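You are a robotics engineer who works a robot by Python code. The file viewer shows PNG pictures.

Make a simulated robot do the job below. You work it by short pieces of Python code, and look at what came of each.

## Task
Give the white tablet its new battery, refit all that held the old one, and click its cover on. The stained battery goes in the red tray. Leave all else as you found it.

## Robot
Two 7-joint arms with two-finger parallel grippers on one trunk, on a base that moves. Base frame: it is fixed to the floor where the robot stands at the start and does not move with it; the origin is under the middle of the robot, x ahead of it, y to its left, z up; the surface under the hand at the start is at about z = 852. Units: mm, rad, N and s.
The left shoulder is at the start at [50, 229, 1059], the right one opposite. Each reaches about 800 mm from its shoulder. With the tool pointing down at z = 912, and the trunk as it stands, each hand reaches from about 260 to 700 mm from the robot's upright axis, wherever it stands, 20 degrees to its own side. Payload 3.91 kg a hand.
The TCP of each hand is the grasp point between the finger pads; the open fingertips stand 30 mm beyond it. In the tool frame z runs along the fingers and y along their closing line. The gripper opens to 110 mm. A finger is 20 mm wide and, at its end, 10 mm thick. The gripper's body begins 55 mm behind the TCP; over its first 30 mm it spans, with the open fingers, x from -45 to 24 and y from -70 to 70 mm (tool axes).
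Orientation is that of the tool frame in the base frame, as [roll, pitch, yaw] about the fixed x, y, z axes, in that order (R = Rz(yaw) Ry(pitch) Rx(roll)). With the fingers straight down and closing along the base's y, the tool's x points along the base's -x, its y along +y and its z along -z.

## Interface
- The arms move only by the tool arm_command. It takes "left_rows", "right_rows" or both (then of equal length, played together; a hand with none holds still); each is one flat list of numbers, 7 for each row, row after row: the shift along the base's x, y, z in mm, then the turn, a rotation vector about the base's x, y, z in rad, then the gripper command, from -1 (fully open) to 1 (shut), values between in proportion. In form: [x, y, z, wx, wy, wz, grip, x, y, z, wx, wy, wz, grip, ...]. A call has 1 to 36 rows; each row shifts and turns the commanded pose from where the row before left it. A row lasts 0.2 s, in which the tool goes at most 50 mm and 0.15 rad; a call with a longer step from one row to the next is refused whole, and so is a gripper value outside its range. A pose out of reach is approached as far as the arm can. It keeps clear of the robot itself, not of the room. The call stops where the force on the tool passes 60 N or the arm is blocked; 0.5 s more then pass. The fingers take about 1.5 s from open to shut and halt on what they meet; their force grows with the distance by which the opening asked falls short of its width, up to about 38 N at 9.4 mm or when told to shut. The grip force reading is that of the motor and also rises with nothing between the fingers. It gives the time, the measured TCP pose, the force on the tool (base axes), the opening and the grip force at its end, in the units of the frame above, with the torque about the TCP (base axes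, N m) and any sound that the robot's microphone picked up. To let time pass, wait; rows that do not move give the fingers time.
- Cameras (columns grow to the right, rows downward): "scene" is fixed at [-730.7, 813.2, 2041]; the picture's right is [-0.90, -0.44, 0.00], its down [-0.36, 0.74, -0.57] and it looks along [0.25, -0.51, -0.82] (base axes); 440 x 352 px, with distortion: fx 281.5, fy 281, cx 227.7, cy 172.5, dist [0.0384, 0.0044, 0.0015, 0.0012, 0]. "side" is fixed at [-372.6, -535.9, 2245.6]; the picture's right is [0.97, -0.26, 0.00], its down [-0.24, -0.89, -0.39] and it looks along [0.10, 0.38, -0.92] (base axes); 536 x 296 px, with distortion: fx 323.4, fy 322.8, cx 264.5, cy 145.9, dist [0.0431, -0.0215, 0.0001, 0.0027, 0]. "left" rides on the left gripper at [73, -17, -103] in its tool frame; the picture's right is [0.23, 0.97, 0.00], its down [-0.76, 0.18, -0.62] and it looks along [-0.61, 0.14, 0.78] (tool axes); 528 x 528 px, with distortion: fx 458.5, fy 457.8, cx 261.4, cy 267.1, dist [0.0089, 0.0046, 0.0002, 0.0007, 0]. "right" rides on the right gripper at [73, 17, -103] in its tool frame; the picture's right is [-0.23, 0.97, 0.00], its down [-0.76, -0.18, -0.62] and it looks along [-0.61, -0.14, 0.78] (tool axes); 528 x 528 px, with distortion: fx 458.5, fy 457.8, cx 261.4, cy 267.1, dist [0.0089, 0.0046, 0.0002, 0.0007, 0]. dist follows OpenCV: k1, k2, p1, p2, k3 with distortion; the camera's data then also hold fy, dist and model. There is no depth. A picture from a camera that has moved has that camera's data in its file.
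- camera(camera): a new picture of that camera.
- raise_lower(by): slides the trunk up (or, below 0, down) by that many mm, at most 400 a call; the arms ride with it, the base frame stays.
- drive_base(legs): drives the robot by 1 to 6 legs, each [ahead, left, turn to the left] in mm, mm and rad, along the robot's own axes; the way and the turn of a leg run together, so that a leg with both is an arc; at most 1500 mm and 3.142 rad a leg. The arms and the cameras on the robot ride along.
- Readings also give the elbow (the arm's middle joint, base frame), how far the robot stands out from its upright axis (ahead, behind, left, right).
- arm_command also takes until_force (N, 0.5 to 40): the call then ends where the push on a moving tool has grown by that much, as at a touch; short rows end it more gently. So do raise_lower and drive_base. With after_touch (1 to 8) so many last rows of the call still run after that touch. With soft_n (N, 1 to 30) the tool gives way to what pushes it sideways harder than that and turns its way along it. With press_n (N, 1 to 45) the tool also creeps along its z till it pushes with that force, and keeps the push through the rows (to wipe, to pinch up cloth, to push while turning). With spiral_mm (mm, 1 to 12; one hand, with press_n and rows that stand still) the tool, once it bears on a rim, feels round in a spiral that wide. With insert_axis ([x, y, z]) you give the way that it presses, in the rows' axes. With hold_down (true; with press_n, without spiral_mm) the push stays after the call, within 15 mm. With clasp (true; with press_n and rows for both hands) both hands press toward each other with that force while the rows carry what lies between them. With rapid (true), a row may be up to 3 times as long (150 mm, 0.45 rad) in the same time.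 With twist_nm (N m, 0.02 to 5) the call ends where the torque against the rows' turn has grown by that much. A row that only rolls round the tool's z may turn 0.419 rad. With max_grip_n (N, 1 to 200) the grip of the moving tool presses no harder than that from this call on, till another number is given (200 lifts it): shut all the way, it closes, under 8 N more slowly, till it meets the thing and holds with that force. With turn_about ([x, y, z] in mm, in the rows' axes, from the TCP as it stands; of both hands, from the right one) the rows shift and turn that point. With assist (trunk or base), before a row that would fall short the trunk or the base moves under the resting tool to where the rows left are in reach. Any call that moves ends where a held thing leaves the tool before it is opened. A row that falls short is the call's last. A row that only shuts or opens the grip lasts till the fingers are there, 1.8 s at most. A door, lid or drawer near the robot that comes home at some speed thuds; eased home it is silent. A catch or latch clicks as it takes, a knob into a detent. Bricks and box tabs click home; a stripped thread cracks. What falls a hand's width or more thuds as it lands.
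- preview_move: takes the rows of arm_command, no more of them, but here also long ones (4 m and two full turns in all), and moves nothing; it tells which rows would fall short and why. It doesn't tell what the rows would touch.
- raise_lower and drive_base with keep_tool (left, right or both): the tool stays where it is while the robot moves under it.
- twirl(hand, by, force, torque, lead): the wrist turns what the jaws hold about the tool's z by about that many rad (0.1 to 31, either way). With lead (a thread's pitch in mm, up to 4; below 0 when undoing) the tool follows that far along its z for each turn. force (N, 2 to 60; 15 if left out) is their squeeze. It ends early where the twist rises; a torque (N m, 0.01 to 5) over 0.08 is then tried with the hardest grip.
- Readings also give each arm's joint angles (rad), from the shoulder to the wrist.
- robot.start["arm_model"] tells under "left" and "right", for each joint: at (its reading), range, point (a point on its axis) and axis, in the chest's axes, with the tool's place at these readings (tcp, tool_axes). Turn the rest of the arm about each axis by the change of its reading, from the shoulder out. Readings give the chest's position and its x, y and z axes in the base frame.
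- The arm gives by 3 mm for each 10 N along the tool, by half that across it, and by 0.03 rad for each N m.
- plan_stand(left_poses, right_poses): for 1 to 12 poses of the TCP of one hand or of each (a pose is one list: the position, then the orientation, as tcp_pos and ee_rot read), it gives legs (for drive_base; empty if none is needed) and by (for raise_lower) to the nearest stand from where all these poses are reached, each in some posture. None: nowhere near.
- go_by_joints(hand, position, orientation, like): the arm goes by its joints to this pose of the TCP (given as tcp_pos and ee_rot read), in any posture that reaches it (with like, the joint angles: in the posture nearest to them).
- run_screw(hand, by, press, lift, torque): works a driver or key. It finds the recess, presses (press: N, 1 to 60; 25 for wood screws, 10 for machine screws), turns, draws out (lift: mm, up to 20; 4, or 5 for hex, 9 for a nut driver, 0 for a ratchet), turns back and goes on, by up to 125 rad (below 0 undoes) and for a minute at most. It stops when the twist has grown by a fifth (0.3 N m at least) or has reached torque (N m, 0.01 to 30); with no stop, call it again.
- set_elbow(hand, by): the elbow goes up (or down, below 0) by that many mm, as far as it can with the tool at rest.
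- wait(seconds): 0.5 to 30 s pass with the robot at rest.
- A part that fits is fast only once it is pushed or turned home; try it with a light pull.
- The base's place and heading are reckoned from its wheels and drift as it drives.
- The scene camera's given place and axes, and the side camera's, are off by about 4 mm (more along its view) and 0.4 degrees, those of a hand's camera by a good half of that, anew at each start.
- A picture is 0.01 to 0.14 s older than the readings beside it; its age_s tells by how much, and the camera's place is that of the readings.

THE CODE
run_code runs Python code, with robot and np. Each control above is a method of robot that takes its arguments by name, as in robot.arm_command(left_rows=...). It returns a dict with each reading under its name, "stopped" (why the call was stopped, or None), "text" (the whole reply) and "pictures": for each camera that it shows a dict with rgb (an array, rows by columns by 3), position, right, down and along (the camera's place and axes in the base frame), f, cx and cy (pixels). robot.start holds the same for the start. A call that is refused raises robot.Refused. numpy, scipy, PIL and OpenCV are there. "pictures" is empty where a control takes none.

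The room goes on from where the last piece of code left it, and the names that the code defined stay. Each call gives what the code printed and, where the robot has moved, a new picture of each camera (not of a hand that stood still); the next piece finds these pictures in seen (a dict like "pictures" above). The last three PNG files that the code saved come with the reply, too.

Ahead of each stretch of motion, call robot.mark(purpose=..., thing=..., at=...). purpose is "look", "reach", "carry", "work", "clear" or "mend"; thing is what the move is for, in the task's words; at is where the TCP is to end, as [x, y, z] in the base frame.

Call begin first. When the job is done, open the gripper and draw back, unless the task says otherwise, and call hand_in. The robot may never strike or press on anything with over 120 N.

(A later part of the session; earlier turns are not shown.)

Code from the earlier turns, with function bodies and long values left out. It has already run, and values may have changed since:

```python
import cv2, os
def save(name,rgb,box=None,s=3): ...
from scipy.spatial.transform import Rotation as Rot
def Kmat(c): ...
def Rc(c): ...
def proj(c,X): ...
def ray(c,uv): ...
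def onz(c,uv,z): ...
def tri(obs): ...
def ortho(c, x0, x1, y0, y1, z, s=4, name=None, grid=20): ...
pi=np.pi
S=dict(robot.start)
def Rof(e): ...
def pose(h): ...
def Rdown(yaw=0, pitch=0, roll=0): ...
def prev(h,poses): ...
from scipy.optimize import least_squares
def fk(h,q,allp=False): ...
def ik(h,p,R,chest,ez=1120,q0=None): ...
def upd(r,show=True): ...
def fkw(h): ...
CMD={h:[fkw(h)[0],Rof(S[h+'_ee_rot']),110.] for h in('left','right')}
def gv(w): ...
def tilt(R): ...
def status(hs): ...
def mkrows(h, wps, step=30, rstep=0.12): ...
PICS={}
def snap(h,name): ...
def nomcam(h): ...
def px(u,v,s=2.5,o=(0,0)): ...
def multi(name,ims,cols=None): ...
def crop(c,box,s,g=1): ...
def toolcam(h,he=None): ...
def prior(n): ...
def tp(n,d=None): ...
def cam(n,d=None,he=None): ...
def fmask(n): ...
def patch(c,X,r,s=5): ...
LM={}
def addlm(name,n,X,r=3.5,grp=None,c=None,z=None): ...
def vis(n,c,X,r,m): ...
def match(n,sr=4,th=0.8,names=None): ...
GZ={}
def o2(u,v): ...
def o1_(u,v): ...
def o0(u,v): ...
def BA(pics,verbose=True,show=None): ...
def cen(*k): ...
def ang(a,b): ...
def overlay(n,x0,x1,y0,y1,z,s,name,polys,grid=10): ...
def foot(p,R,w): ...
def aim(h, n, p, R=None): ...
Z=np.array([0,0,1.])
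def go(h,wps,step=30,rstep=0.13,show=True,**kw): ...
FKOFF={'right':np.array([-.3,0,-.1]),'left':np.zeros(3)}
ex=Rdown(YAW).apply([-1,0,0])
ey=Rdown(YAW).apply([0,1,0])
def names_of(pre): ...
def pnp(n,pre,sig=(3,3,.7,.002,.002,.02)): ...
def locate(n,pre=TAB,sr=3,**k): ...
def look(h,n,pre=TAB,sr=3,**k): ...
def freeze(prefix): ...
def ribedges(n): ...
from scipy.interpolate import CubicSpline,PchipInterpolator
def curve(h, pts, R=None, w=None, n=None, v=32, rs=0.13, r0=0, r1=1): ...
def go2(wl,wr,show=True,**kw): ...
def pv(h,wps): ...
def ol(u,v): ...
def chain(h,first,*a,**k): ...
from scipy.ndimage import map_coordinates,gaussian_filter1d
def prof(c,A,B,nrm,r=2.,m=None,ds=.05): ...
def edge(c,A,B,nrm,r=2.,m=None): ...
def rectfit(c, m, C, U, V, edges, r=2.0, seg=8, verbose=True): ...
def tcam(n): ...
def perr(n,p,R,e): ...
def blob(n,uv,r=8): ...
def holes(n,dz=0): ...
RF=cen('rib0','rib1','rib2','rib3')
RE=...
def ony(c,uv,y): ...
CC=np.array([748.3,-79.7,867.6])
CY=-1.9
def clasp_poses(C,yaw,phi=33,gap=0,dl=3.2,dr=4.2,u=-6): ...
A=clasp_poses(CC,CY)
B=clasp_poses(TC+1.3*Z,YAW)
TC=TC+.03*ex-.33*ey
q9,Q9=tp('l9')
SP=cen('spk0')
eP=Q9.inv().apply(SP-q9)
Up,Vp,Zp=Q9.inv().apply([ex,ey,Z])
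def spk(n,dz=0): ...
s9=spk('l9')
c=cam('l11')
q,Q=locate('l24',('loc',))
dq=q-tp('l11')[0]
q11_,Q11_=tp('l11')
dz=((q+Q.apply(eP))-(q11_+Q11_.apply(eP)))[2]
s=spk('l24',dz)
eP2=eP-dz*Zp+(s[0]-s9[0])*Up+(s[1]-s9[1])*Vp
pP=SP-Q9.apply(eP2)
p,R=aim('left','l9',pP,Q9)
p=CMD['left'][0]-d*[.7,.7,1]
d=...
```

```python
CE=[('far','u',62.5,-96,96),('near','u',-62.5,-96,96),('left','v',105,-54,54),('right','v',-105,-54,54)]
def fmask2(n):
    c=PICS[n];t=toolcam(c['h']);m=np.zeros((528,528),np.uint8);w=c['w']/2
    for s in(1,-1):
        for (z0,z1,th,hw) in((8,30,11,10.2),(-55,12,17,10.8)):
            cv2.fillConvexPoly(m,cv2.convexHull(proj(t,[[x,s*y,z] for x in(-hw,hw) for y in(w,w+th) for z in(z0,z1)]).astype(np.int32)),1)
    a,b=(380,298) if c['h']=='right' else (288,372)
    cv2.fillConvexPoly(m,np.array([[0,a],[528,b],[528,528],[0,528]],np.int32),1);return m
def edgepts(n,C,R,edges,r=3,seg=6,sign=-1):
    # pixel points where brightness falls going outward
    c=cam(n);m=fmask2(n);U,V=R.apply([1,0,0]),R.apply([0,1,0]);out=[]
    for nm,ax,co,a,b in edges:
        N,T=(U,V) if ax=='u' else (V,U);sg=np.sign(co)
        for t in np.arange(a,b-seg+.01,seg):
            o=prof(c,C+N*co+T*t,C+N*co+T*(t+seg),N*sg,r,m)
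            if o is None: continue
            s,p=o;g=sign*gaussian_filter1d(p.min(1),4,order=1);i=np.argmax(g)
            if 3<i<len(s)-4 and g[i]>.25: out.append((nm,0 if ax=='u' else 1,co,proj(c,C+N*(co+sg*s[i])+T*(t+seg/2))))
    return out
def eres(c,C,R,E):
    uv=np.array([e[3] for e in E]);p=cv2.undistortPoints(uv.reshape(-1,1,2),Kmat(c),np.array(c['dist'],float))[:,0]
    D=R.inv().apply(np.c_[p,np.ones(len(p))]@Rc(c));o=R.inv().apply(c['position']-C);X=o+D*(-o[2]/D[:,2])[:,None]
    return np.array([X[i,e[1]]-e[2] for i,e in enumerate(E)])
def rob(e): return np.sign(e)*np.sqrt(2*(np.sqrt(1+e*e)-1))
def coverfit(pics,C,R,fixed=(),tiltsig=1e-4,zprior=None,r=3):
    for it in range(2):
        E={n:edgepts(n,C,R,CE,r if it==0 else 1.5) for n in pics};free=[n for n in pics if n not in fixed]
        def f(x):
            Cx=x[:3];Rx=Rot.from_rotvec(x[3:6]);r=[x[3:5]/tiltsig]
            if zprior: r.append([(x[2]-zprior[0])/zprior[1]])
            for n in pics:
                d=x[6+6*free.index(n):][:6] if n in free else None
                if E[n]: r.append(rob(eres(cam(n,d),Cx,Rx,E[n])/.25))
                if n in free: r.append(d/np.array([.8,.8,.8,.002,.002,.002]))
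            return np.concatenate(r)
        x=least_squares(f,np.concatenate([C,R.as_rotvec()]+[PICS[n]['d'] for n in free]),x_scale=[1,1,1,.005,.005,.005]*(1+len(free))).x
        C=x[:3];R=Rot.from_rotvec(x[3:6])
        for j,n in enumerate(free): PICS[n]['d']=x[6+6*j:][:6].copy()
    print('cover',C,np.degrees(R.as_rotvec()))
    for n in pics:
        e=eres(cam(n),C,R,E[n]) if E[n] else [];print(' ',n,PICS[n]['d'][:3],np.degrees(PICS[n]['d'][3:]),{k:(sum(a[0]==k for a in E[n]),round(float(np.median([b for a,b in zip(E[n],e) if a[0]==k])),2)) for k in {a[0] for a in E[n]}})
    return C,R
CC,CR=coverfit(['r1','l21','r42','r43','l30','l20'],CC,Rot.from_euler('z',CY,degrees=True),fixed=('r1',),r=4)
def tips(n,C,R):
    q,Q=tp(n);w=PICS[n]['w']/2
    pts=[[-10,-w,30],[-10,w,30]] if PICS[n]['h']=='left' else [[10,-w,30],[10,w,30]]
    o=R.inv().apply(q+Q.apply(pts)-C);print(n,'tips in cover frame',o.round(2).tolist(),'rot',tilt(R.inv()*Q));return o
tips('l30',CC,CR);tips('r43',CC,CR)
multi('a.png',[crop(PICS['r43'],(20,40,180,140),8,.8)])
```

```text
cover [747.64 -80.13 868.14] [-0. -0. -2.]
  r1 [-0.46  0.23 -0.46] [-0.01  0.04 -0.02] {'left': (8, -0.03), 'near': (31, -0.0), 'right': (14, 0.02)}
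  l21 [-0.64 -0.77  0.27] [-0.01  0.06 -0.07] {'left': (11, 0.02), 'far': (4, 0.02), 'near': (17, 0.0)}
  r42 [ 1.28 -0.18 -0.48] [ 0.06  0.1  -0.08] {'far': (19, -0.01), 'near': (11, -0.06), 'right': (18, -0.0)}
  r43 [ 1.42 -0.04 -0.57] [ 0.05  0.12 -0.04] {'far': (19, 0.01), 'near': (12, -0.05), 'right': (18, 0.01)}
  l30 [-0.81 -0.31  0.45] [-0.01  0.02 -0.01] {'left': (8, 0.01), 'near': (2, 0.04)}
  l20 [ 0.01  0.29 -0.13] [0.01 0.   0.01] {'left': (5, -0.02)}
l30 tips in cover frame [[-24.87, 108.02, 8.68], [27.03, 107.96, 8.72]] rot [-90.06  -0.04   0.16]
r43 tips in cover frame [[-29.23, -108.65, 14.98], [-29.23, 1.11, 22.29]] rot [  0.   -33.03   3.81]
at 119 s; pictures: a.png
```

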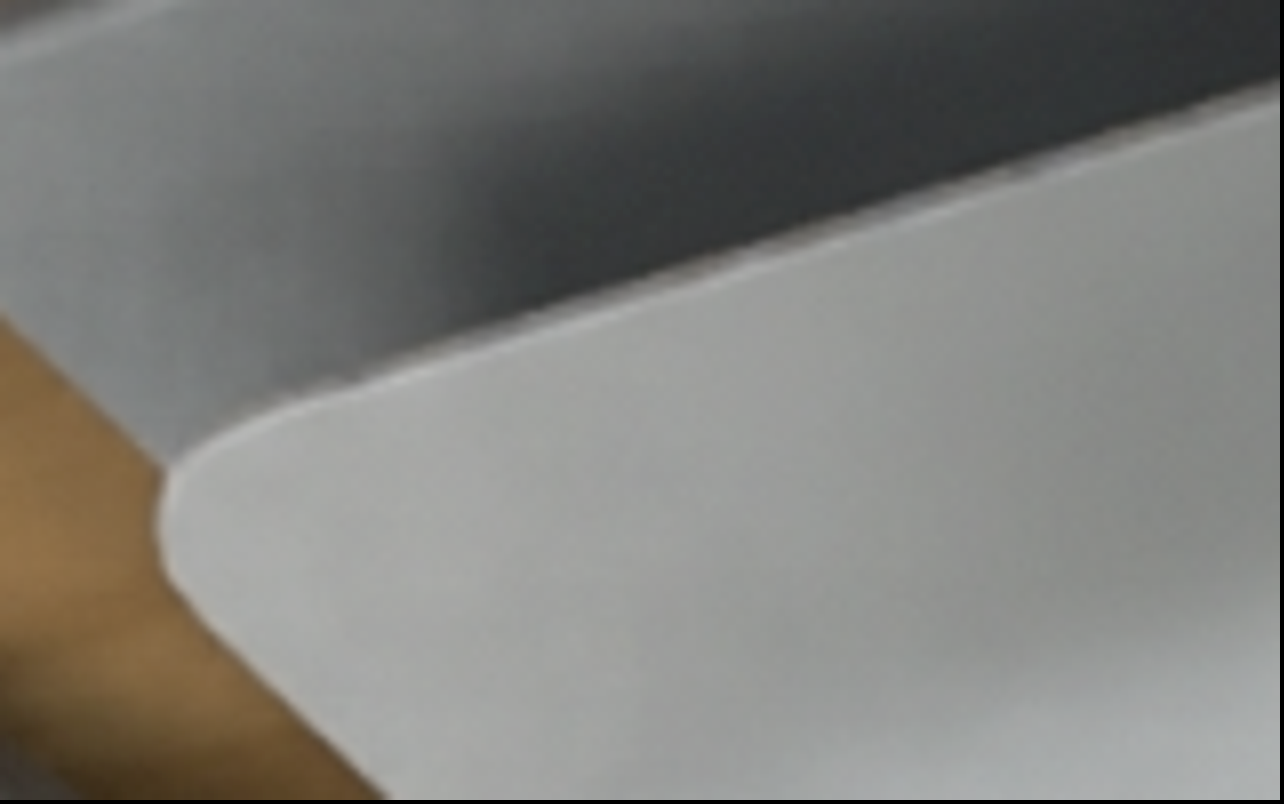

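```python
CY=np.degrees(CR.as_rotvec()[2])
A=clasp_poses(CC,CY,gap=2.0,dl=3.4,dr=4.2,u=-2)
pl,Rl=aim('left','l30',*A[0]);pr,Rr=aim('right','r43',*A[1])
go2([(pl+3*Z,Rl,None,2),(pl,Rl,None,2)],[(pr+[-1,-.5,5],Rr,None,2),(pr,Rr,None,2)],until_force=4)
snap('left','l31');prior('l31');snap('right','r44');prior('r44')
CC,CR=coverfit(['r1','l21','r42','r43','l30','l20','l31','r44'],CC,CR,fixed=('r1',),r=3)
tips('l31',CC,CR);tips('r44',CC,CR);
save('a.png',robot.camera(camera='side')['pictures']['side']['rgb'],(400,40,536,180),7)
```

```text
t 121.3 stopped: None chest [146.8, -0.0, 1055.2]
  >> left joints allow a turn about the tool's z of: [1.92, -3.84]
  >> right joints allow a turn about the tool's z of: [5.585, -1.047]
  left cmd [751.02  38.37 896.27] fk [752.58  38.09 896.74] read [753.1, 37.8, 896.6] ypr [-91.94  -0.1    0.11] 
     F [-0.3, 0.6, 0.4] T [-0.01, 0.02, -0.04] w 51.9 gf 0.1 q [1.621, 0.005, -1.552, 0.684, 1.585, -1.621, -0.925]
  right cmd [ 734.94 -131.82  900.07] fk [ 734.4  -132.34  899.75] read [734.5, -132.7, 897.4] ypr [ -2.3  -33.25   2.51] 
     F [0.2, -0.4, 0.3] T [0.02, 0.02, 0.0] w 110.0 gf 0.0 q [1.667, 0.602, -1.691, 1.655, -2.011, 1.196, -1.925]
cover [747.65 -80.14 868.13] [-0. -0. -2.]
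  r1 [-0.46  0.23 -0.46] [-0.01  0.04 -0.02] {'left': (8, -0.04), 'near': (31, -0.0), 'right': (14, 0.02)}
  l21 [-0.64 -0.79  0.25] [-0.    0.05 -0.08] {'left': (11, 0.0), 'far': (4, 0.03), 'near': (17, 0.01)}
  r42 [ 1.28 -0.17 -0.48] [ 0.05  0.09 -0.08] {'far': (19, -0.0), 'near': (11, -0.06), 'right': (18, 0.0)}
  r43 [ 1.43 -0.04 -0.58] [ 0.05  0.12 -0.04] {'far': (19, 0.01), 'near': (12, -0.03), 'right': (18, 0.0)}
  l30 [-0.78 -0.31  0.44] [-0.01  0.02 -0.01] {'left': (8, 0.01), 'near': (2, 0.04)}
  l20 [ 0.01  0.29 -0.13] [0.01 0.   0.  ] {'left': (6, -0.0)}
  l31 [-0.55 -0.36  0.42] [-0.01  0.01 -0.  ] {'left': (8, -0.0), 'near': (2, 0.03)}
  r44 [ 1.44 -0.54  0.04] [ 0.05  0.06 -0.04] {'far': (18, 0.0), 'near': (5, -0.07), 'right': (12, 0.01)}
l31 tips in cover frame [[-25.55, 107.84, -2.42], [26.35, 107.88, -2.32]] rot [-89.96  -0.11   0.14]
r44 tips in cover frame [[-1.99, -106.16, -4.51], [-2.1, 3.59, 2.83]] rot [  0.06 -33.08   3.86]
at 121 s; pictures: scene, right, left, side, a.png
```

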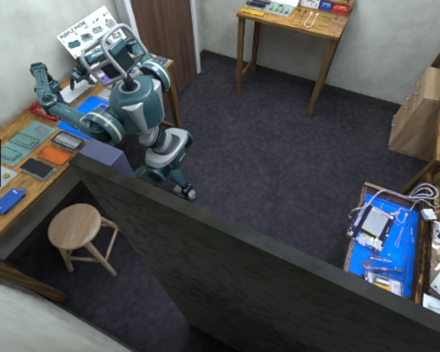

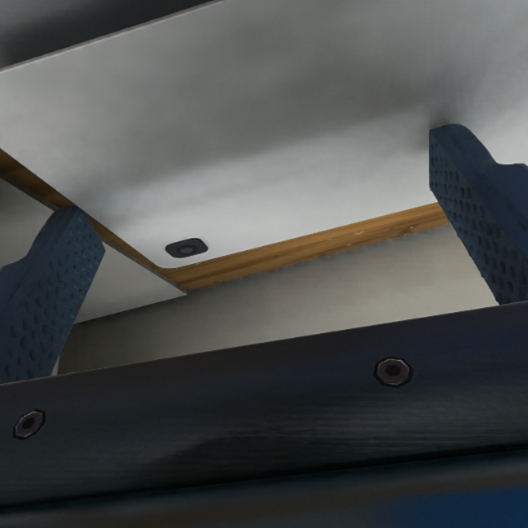

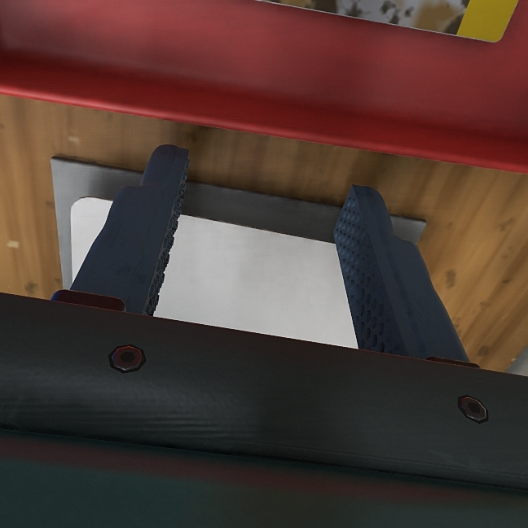

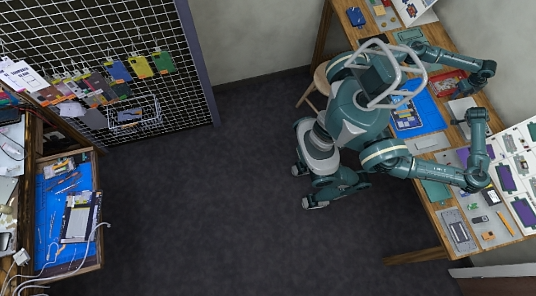

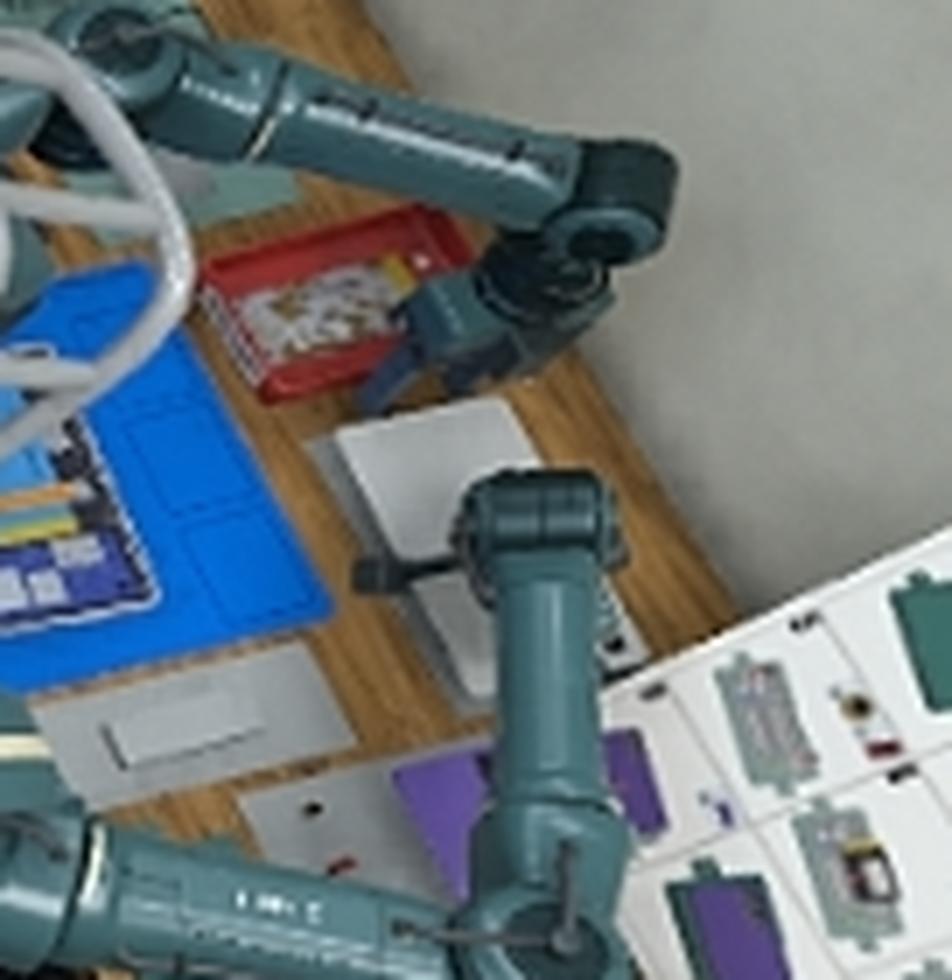

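```python
Vc=CR.apply([0,1,0]);Uc=CR.apply([1,0,0])
go2([(CMD['left'][0]-2.3*Vc-1.5*Z,None,None,2)],[(CMD['right'][0]+.9*Vc,None,None,2)],show=False)
mid=lambda: [float(x) for x in (np.array([11.,51.,-29.]))]
print(CC-tp('r44')[0])
go2([(None,None,None,5)],[(None,None,None,5)],press_n=8,clasp=True,turn_about=mid())
snap('left','l32');prior('l32');snap('right','r45');prior('r45')
C2,R2=coverfit(['l32','r45'],CC,CR,tiltsig=.003,zprior=(CC[2],.3));tips('l32',C2,R2);tips('r45',C2,R2);
```

```text
[ 11.89  52.95 -29.69]
t 123.5 stopped: None chest [146.8, -0.0, 1055.2]
  >> left joints allow a turn about the tool's z of: [1.92, -3.84]
  >> right joints allow a turn about the tool's z of: [5.585, -1.047]
  left cmd [752.48  34.9  895.91] fk [752.48  34.9  895.91] read [752.0, 33.9, 894.6] ypr [-91.76  -0.12   0.86] 
     F [-0.1, 8.1, 0.1] T [0.21, 0.0, -0.07] w 51.9 gf 0.2 q [1.62, -0.014, -1.553, 0.663, 1.576, -1.627, -0.925]
     left_mean force [0.18, 6.95, 0.6]
  right cmd [ 735.61 -130.09  899.82] fk [ 735.91 -130.09  899.92] read [735.6, -131.0, 897.9] ypr [ -3.03 -33.27   1.44] 
     F [-0.1, -8.3, -0.2] T [-0.25, -0.02, -0.06] w 110.0 gf 0.3 q [1.669, 0.585, -1.693, 1.642, -2.014, 1.211, -1.918]
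     right_mean force [-0.07, -7.1, 0.04]
cover [747.46 -79.42 868.2 ] [-0.08 -0.09 -1.96]
  l32 [-0.68 -0.18  0.35] [-0.    0.   -0.02] {'left': (8, -0.0), 'near': (3, 0.01)}
  r45 [ 0.68  0.18 -0.84] [ 0.01  0.04 -0.02] {'far': (18, 0.01), 'near': (5, -0.01), 'right': (11, -0.0)}
l32 tips in cover frame [[-25.5, 104.61, -3.29], [26.4, 104.71, -3.29]] rot [-89.89   0.01   0.91]
r45 tips in cover frame [[-1.71, -105.17, -4.01], [-0.68, 4.66, 2.04]] rot [ -0.64 -33.08   2.8 ]
at 124 s; pictures: scene, left, side
```

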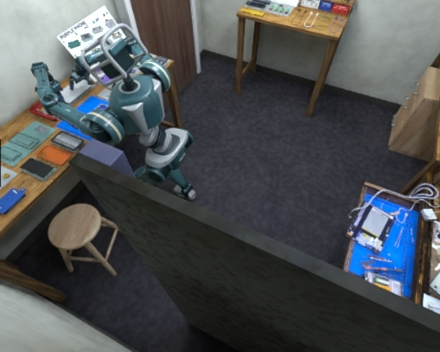

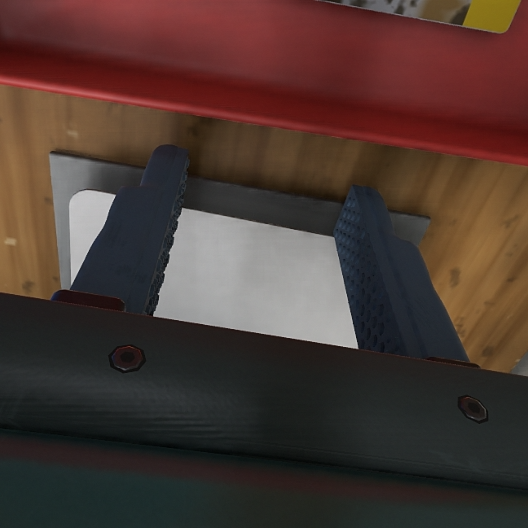

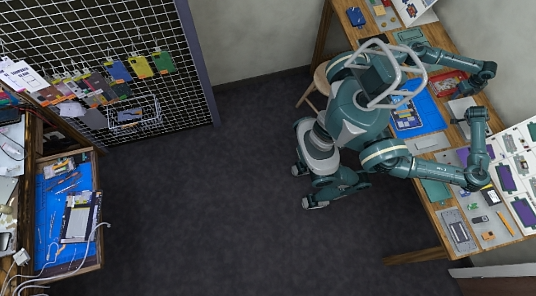

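```python
CT={}
for n in('l32','r45'):
    q,Q=tp(n);CT[PICS[n]['h']]=(Q.inv().apply(C2-q),Q.inv()*R2)
def incover(n): q,Q=tp(n);e,E=CT[PICS[n]['h']];return q+Q.apply(e),Q*E
def slip(n,r=2.5):
    C,R=incover(n);E=edgepts(n,C,R,CE,r)
    if not E: print(n,'no cover edges');return
    e=eres(cam(n),C,R,E);print(n,'cover',C,np.degrees(R.as_rotvec()),{k:(sum(a[0]==k for a in E),round(float(np.median([b for a,b in zip(E,e) if a[0]==k])),2)) for k in {a[0] for a in E}})
def carry(steps,N=8,**kw):
    rl=[];rr=[]
    for s in steps:
        s=[float(x) for x in s]+[0.]*(6-len(s));rl+=s+[gv(CMD['left'][2])];rr+=s+[gv(CMD['right'][2])]
    ta=[float(x) for x in Rof(S['right_ee_rot']).apply(CT['right'][0])]
    r=upd(robot.arm_command(left_rows=rl,right_rows=rr,press_n=N,clasp=True,turn_about=ta,**kw),False)
    for h in CMD:
        R=CMD[h][1]
        for row in np.array(rl).reshape(-1,7): R=Rot.from_rotvec(row[3:6])*R
        CMD[h]=[fkw(h)[0]+FKOFF[h],R,CMD[h][2]]
    status(['left','right'])
robot.mark(purpose='carry',thing='tablet cover',at=list(B[1][0]))
carry([[0,0,1.5],[-.5,0,3],[-1.5,0,3.5],[-2,0,3]])
for h,n in(('left','l33'),('right','r46')): snap(h,n);prior(n);slip(n)
```

```text
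t 124.8 stopped: None chest [146.9, 0.1, 1055.2]
  >> left joints allow a turn about the tool's z of: [2.094, -3.84]
  >> right joints allow a turn about the tool's z of: [5.585, -1.047]
  left cmd [748.54  34.75 906.36] fk [748.54  34.75 906.36] read [749.0, 35.7, 906.1] ypr [-91.76  -0.1    0.4 ] 
     F [0.2, 7.0, -0.4] T [0.22, -0.03, 0.07] w 51.9 gf 0.2 q [1.634, 0.007, -1.539, 0.707, 1.58, -1.642, -0.901]
  right cmd [ 731.54 -129.48  910.19] fk [ 731.84 -129.48  910.29] read [731.1, -132.0, 907.9] ypr [ -3.03 -33.22   1.44] 
     F [-0.5, -8.2, 0.1] T [-0.2, 0.01, -0.12] w 110.0 gf 0.3 q [1.686, 0.593, -1.682, 1.66, -1.997, 1.229, -1.92]
l33 cover [744.73 -80.04 879.12] [-0.45 -0.09 -1.84] {'left': (8, 0.0), 'near': (2, 0.02)}
r46 cover [742.1  -80.31 878.44] [-0.04 -0.   -1.97] {'far': (18, 0.2), 'near': (4, -0.1), 'right': (10, 0.05)}
at 125 s; pictures: scene, right, left, side
```

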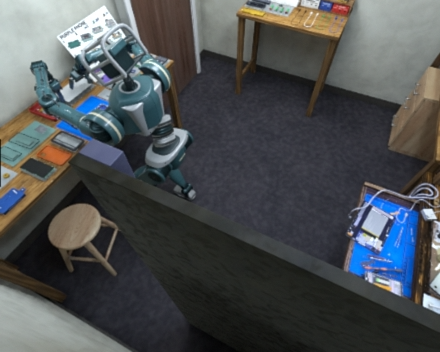

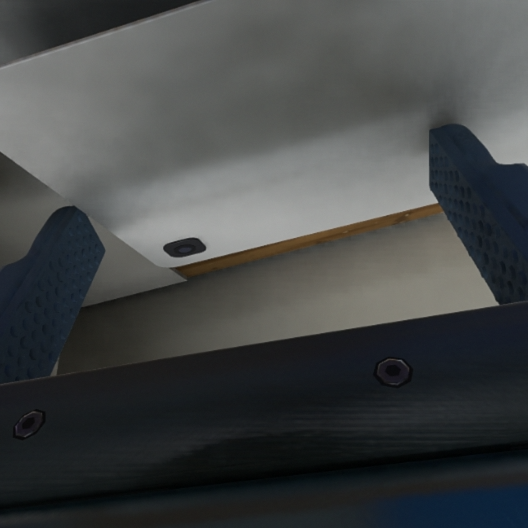

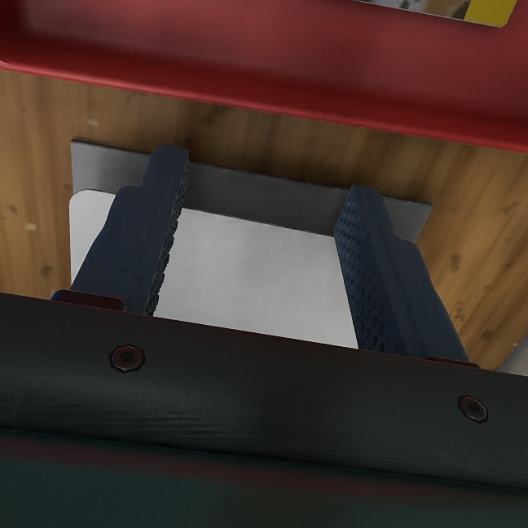

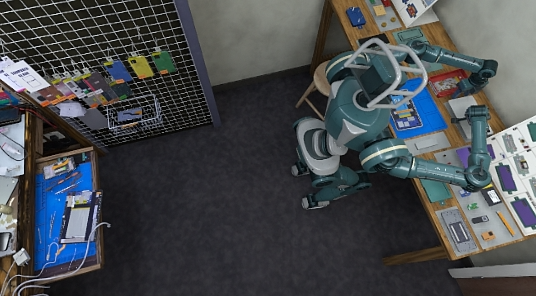

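```python
W=np.array([[743.5,-80,879],[680,-73,887],[590,-44,887],[510,19,883],[470.4,45.2,873]])
s=np.r_[0,np.cumsum(np.linalg.norm(np.diff(W,axis=0),axis=1))];f=PchipInterpolator(s/s[-1],W);n=26
t=np.linspace(0,1,n+1);u=t-.9*np.sin(2*pi*t)/(2*pi);X=f(u)
steps=[list(X[i+1]-X[i])+[0,0,np.radians(-3.85+1.93)*(u[i+1]-u[i])] for i in range(n)]
print(robot.preview_move(left_rows=[float(x) for s_ in steps for x in s_+[0]],right_rows=[float(x) for s_ in steps for x in s_+[-1]])['text'])
carry(steps)
for h,n in(('left','l34'),('right','r47')): snap(h,n);prior(n);slip(n)
multi('a.png',[crop(PICS[n],(0,0,528,340),2) for n in('l34','r47')],1)
```

```text
every row is in reach
t 130.3 stopped: None chest [146.8, 0.1, 1055.2]
  >> left joints allow a turn about the tool's z of: [2.793, -3.142]
  >> right joints allow a turn about the tool's z of: [4.014, -2.269]
  left cmd [477.09 146.35 901.47] fk [477.09 146.35 901.47] read [477.8, 144.8, 899.7] ypr [-93.71   0.21  -0.04] 
     F [0.4, -0.1, -0.1] T [0.0, -0.01, 0.01] w 51.9 gf 0.0 q [1.55, 0.812, -1.41, 2.267, 1.656, -1.689, -0.175]
  right cmd [457.71  10.12 904.92] fk [458.01  10.12 905.02] read [457.8, 9.4, 903.0] ypr [ -4.63 -33.04   0.83] 
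     F [-0.6, 0.0, 0.4] T [-0.02, 0.0, -0.02] w 110.0 gf 0.2 q [1.712, 0.136, -1.623, 2.307, -1.979, 1.765, -0.915]
l34 cover [469.45  31.63 874.29] [-0.95  0.18 -3.83] {'left': (3, 0.75)}
r47 cover [469.55  59.99 874.18] [ 0.25  0.13 -3.24] {'near': (2, 1.88), 'right': (1, 2.3)}
at 130 s; pictures: scene, right, left, side, a.png
```

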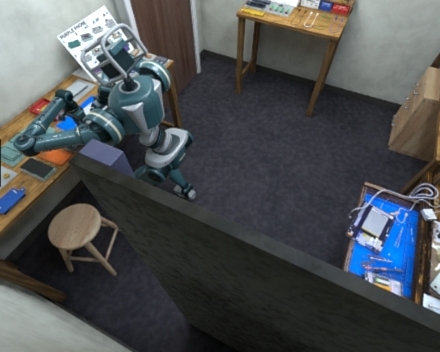

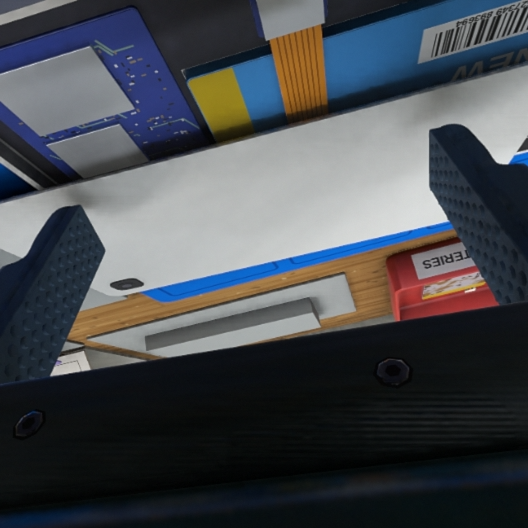

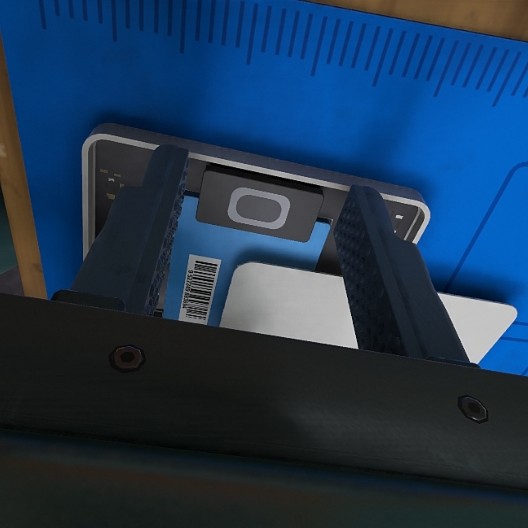

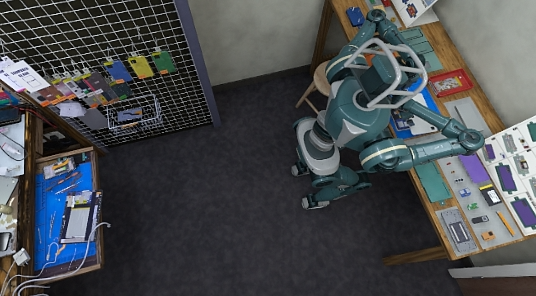

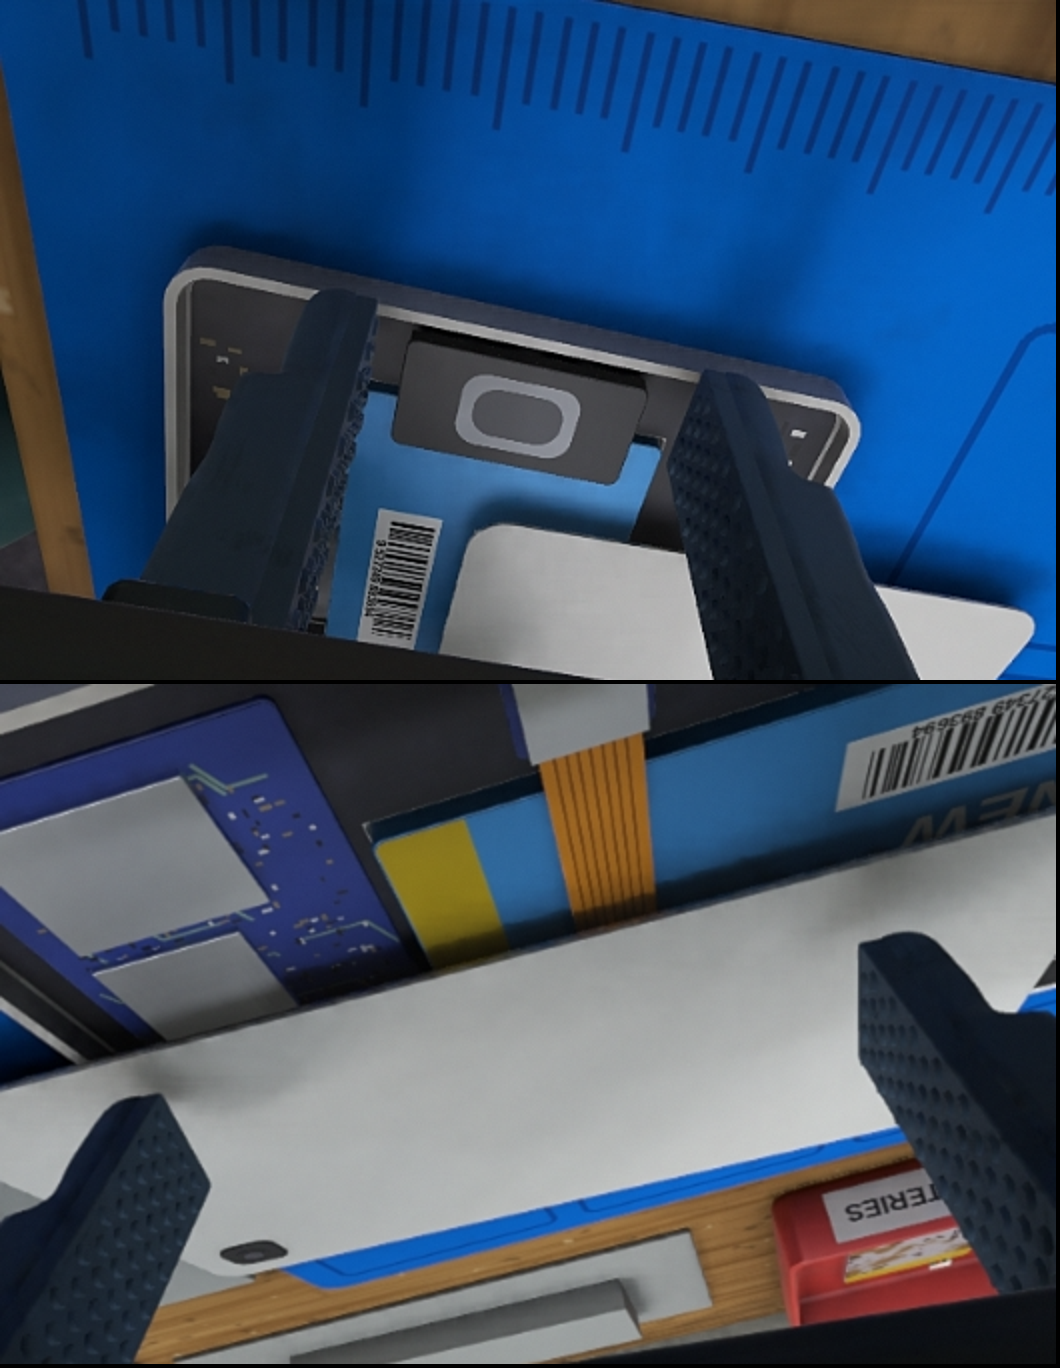

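```python
locate('l34');locate('r47',sr=4)
print([onz(cam('l34'),px(u,v,2),862.7) for u,v in((500,523),(1000,603),(445,640))],[onz(cam('r47'),px(u,v-684,2),862.7) for u,v in((10,1088),(1040,822),(400,1245))])
C3=np.array([523,5,862.7]);R3=Rot.from_euler('z',-3.5,degrees=True)
ortho(cam('l34'),400,620,40,170,862.7,5,'a.png',10);ortho(cam('r47'),400,620,-120,130,862.7,5,'b.png',10);
```

```text
l34 (1, 0.0) d [-1.13 -1.54  0.06] [-0.    0.    0.25] tcp [476.47 144.42 899.31] [-93.47   0.16  -0.03] cmd [477.09 146.35 901.47]
r47 (9, 0.61) d [ 1.59 -0.17  0.17] [-0.04  0.05 -0.22] tcp [459.09   8.43 903.72] [ -4.78 -33.01   0.75] cmd [457.71  10.12 904.92]
[array([476.18, 109.93, 862.7 ]), array([582.58, 106.46, 862.7 ]), array([469.27,  75.95, 862.7 ])] [array([459.91, -72.55, 862.7 ]), array([476.34,  97.08, 862.7 ]), array([583.54, -51.72, 862.7 ])]
at 130 s; pictures: a.png, b.png
```

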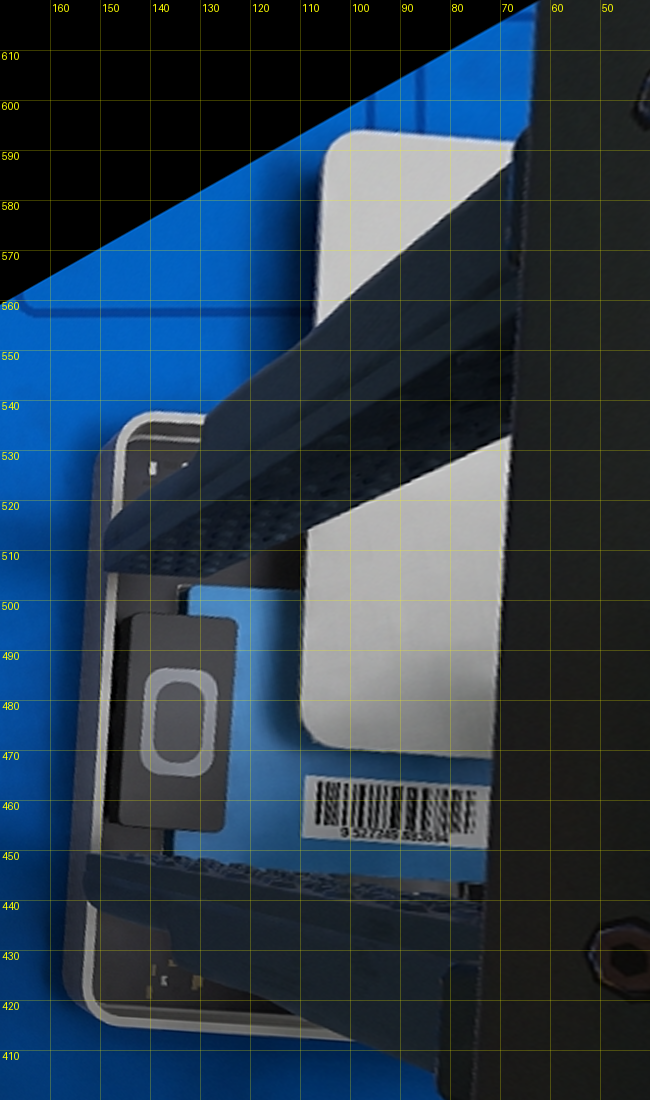

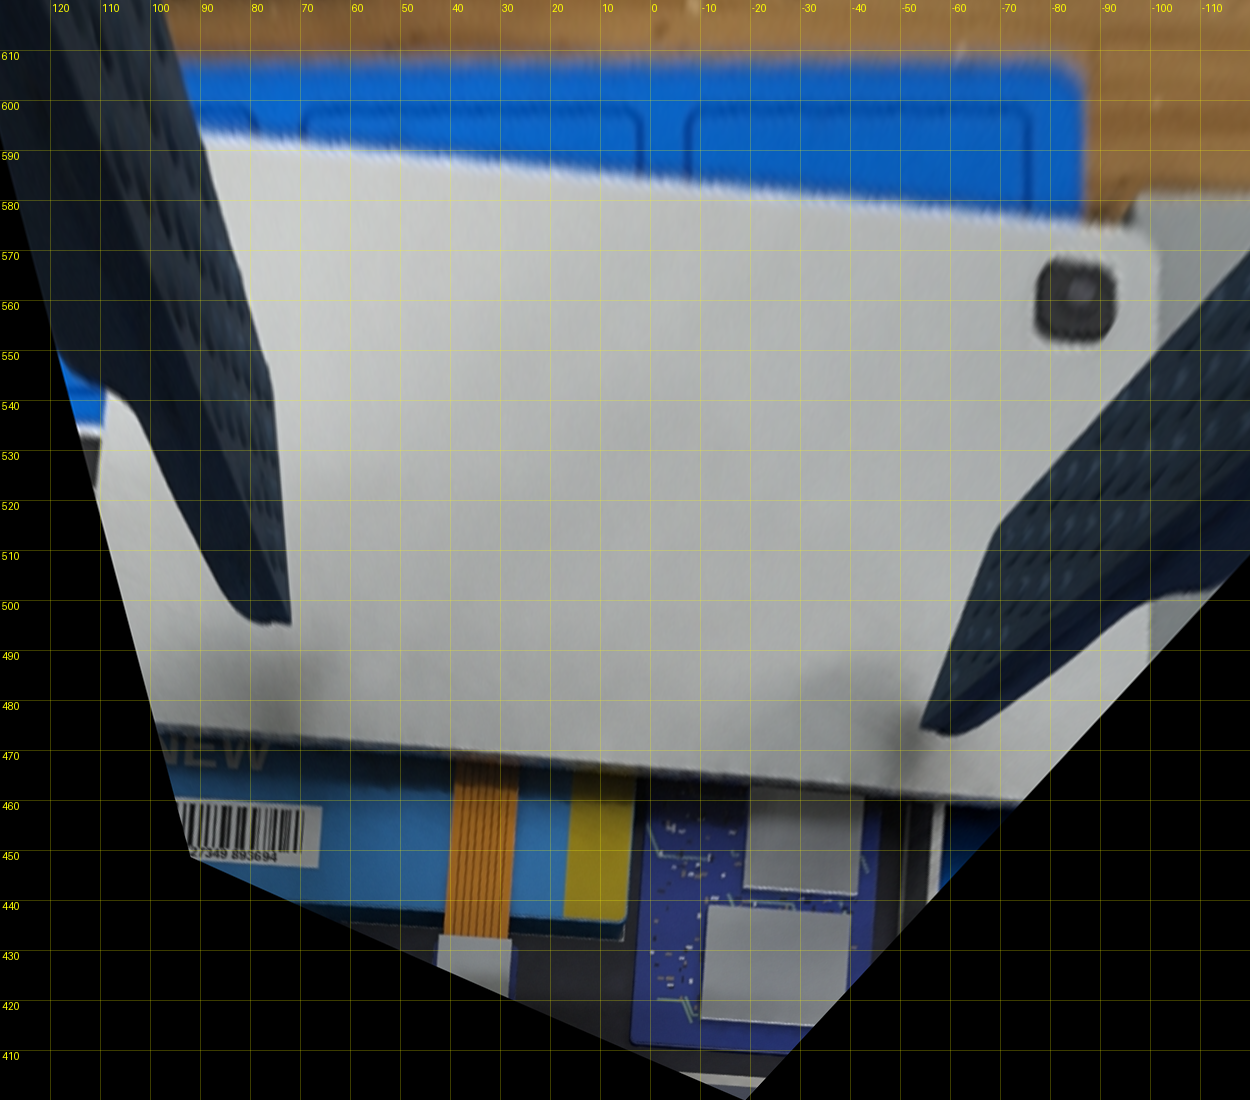

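```python
for k,L in LM.items():
    if k.startswith(('spk','rib')): L['only']=None
for h,n,o in(('left','l35','l34'),('right','r48','r47')):
    snap(h,n);prior(n);print(np.abs(PICS[n]['rgb'].astype(float)-PICS[o]['rgb']).mean());locate(n,sr=4)
def handpts(n,L): return [(nm,{'far':0,'near':0,'left':1,'right':1}[nm],{'far':62.5,'near':-62.5,'left':105,'right':-105}[nm],proj(cam(n),np.array([x,y,862.7]))) for nm,x,y in L]
EH={'l34':handpts('l34',[('left',580,105.5),('left',560,106.6),('left',510,108.7),('left',482,110),('far',593.5,92),('far',591.7,70),('near',470.2,98),('near',468.3,75)]),
    'r47':handpts('r47',[('near',475.8,97),('near',466.8,0),('near',460,-70),('far',592.5,85),('far',584,0),('far',575.3,-85),('right',560,-101.7),('right',495,-99.7),('left',530,109.5)])}
def f(x): return np.concatenate([eres(cam(n),x[:3],Rot.from_rotvec(x[3:]),E) for n,E in EH.items()])
r=least_squares(f,np.r_[C3,R3.as_rotvec()],x_scale=[1,1,1,.01,.01,.01]);print(r.x[:3],np.degrees(r.x[3:]),r.fun)
C3,R3=coverfit(['l35','r48'],r.x[:3],Rot.from_rotvec(r.x[3:]),fixed=('l35','r48'),tiltsig=1,r=2)
print([ (C3+R3.apply([a,b,0])).round(1) for a in(-62.5,62.5) for b in(105,-105)],'offset',(C3-TC)@ex,(C3-TC)@ey)
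multi('a.png',[crop(PICS['r48'],(0,130,160,230),8,.6),crop(PICS['r48'],(200,80,360,160),8,.6)],1)
multi('b.png',[crop(PICS['l35'],(210,230,370,330),8,.6),crop(PICS['l35'],(368,260,528,340),8,.6)],1)
```

```text
2.357118772956841
l35 (6, 0.07) d [-0.82 -1.4   1.04] [-0.01  0.01 -0.09] tcp [476.79 144.55 900.29] [-93.81   0.17  -0.04] cmd [477.09 146.35 901.47]
4.401209060299969
r48 (11, 0.4) d [1.13 0.17 0.38] [-0.15  0.03 -0.07] tcp [458.64   8.77 903.93] [ -4.6  -33.03   0.74] cmd [457.71  10.12 904.92]
[525.45   3.91 863.38] [ 0.54  1.97 -4.33] [ 0.35  0.47  0.13  0.06 -0.56 -0.51 -0.18 -0.31  0.86  0.34 -0.34  0.46  0.31 -0.07 -0.14  0.28 -1.17]
cover [525.76   3.21 863.38] [ 0.58  1.73 -4.08]
  l35 [-0.82 -1.4   1.04] [-0.01  0.01 -0.09] {'left': (9, -0.0), 'far': (4, 0.24), 'near': (4, -0.16)}
  r48 [1.13 0.17 0.38] [-0.15  0.03 -0.07] {'far': (30, -0.04), 'near': (27, -0.0), 'right': (1, 0.47)}
[array([470.9, 112.4, 866.2]), array([456. , -97.1, 864.3]), array([595.5, 103.5, 862.4]), array([ 580.6, -106. ,  860.5])] offset 58.48583258221273 -37.50146521132254
at 130 s; pictures: a.png, b.png
```

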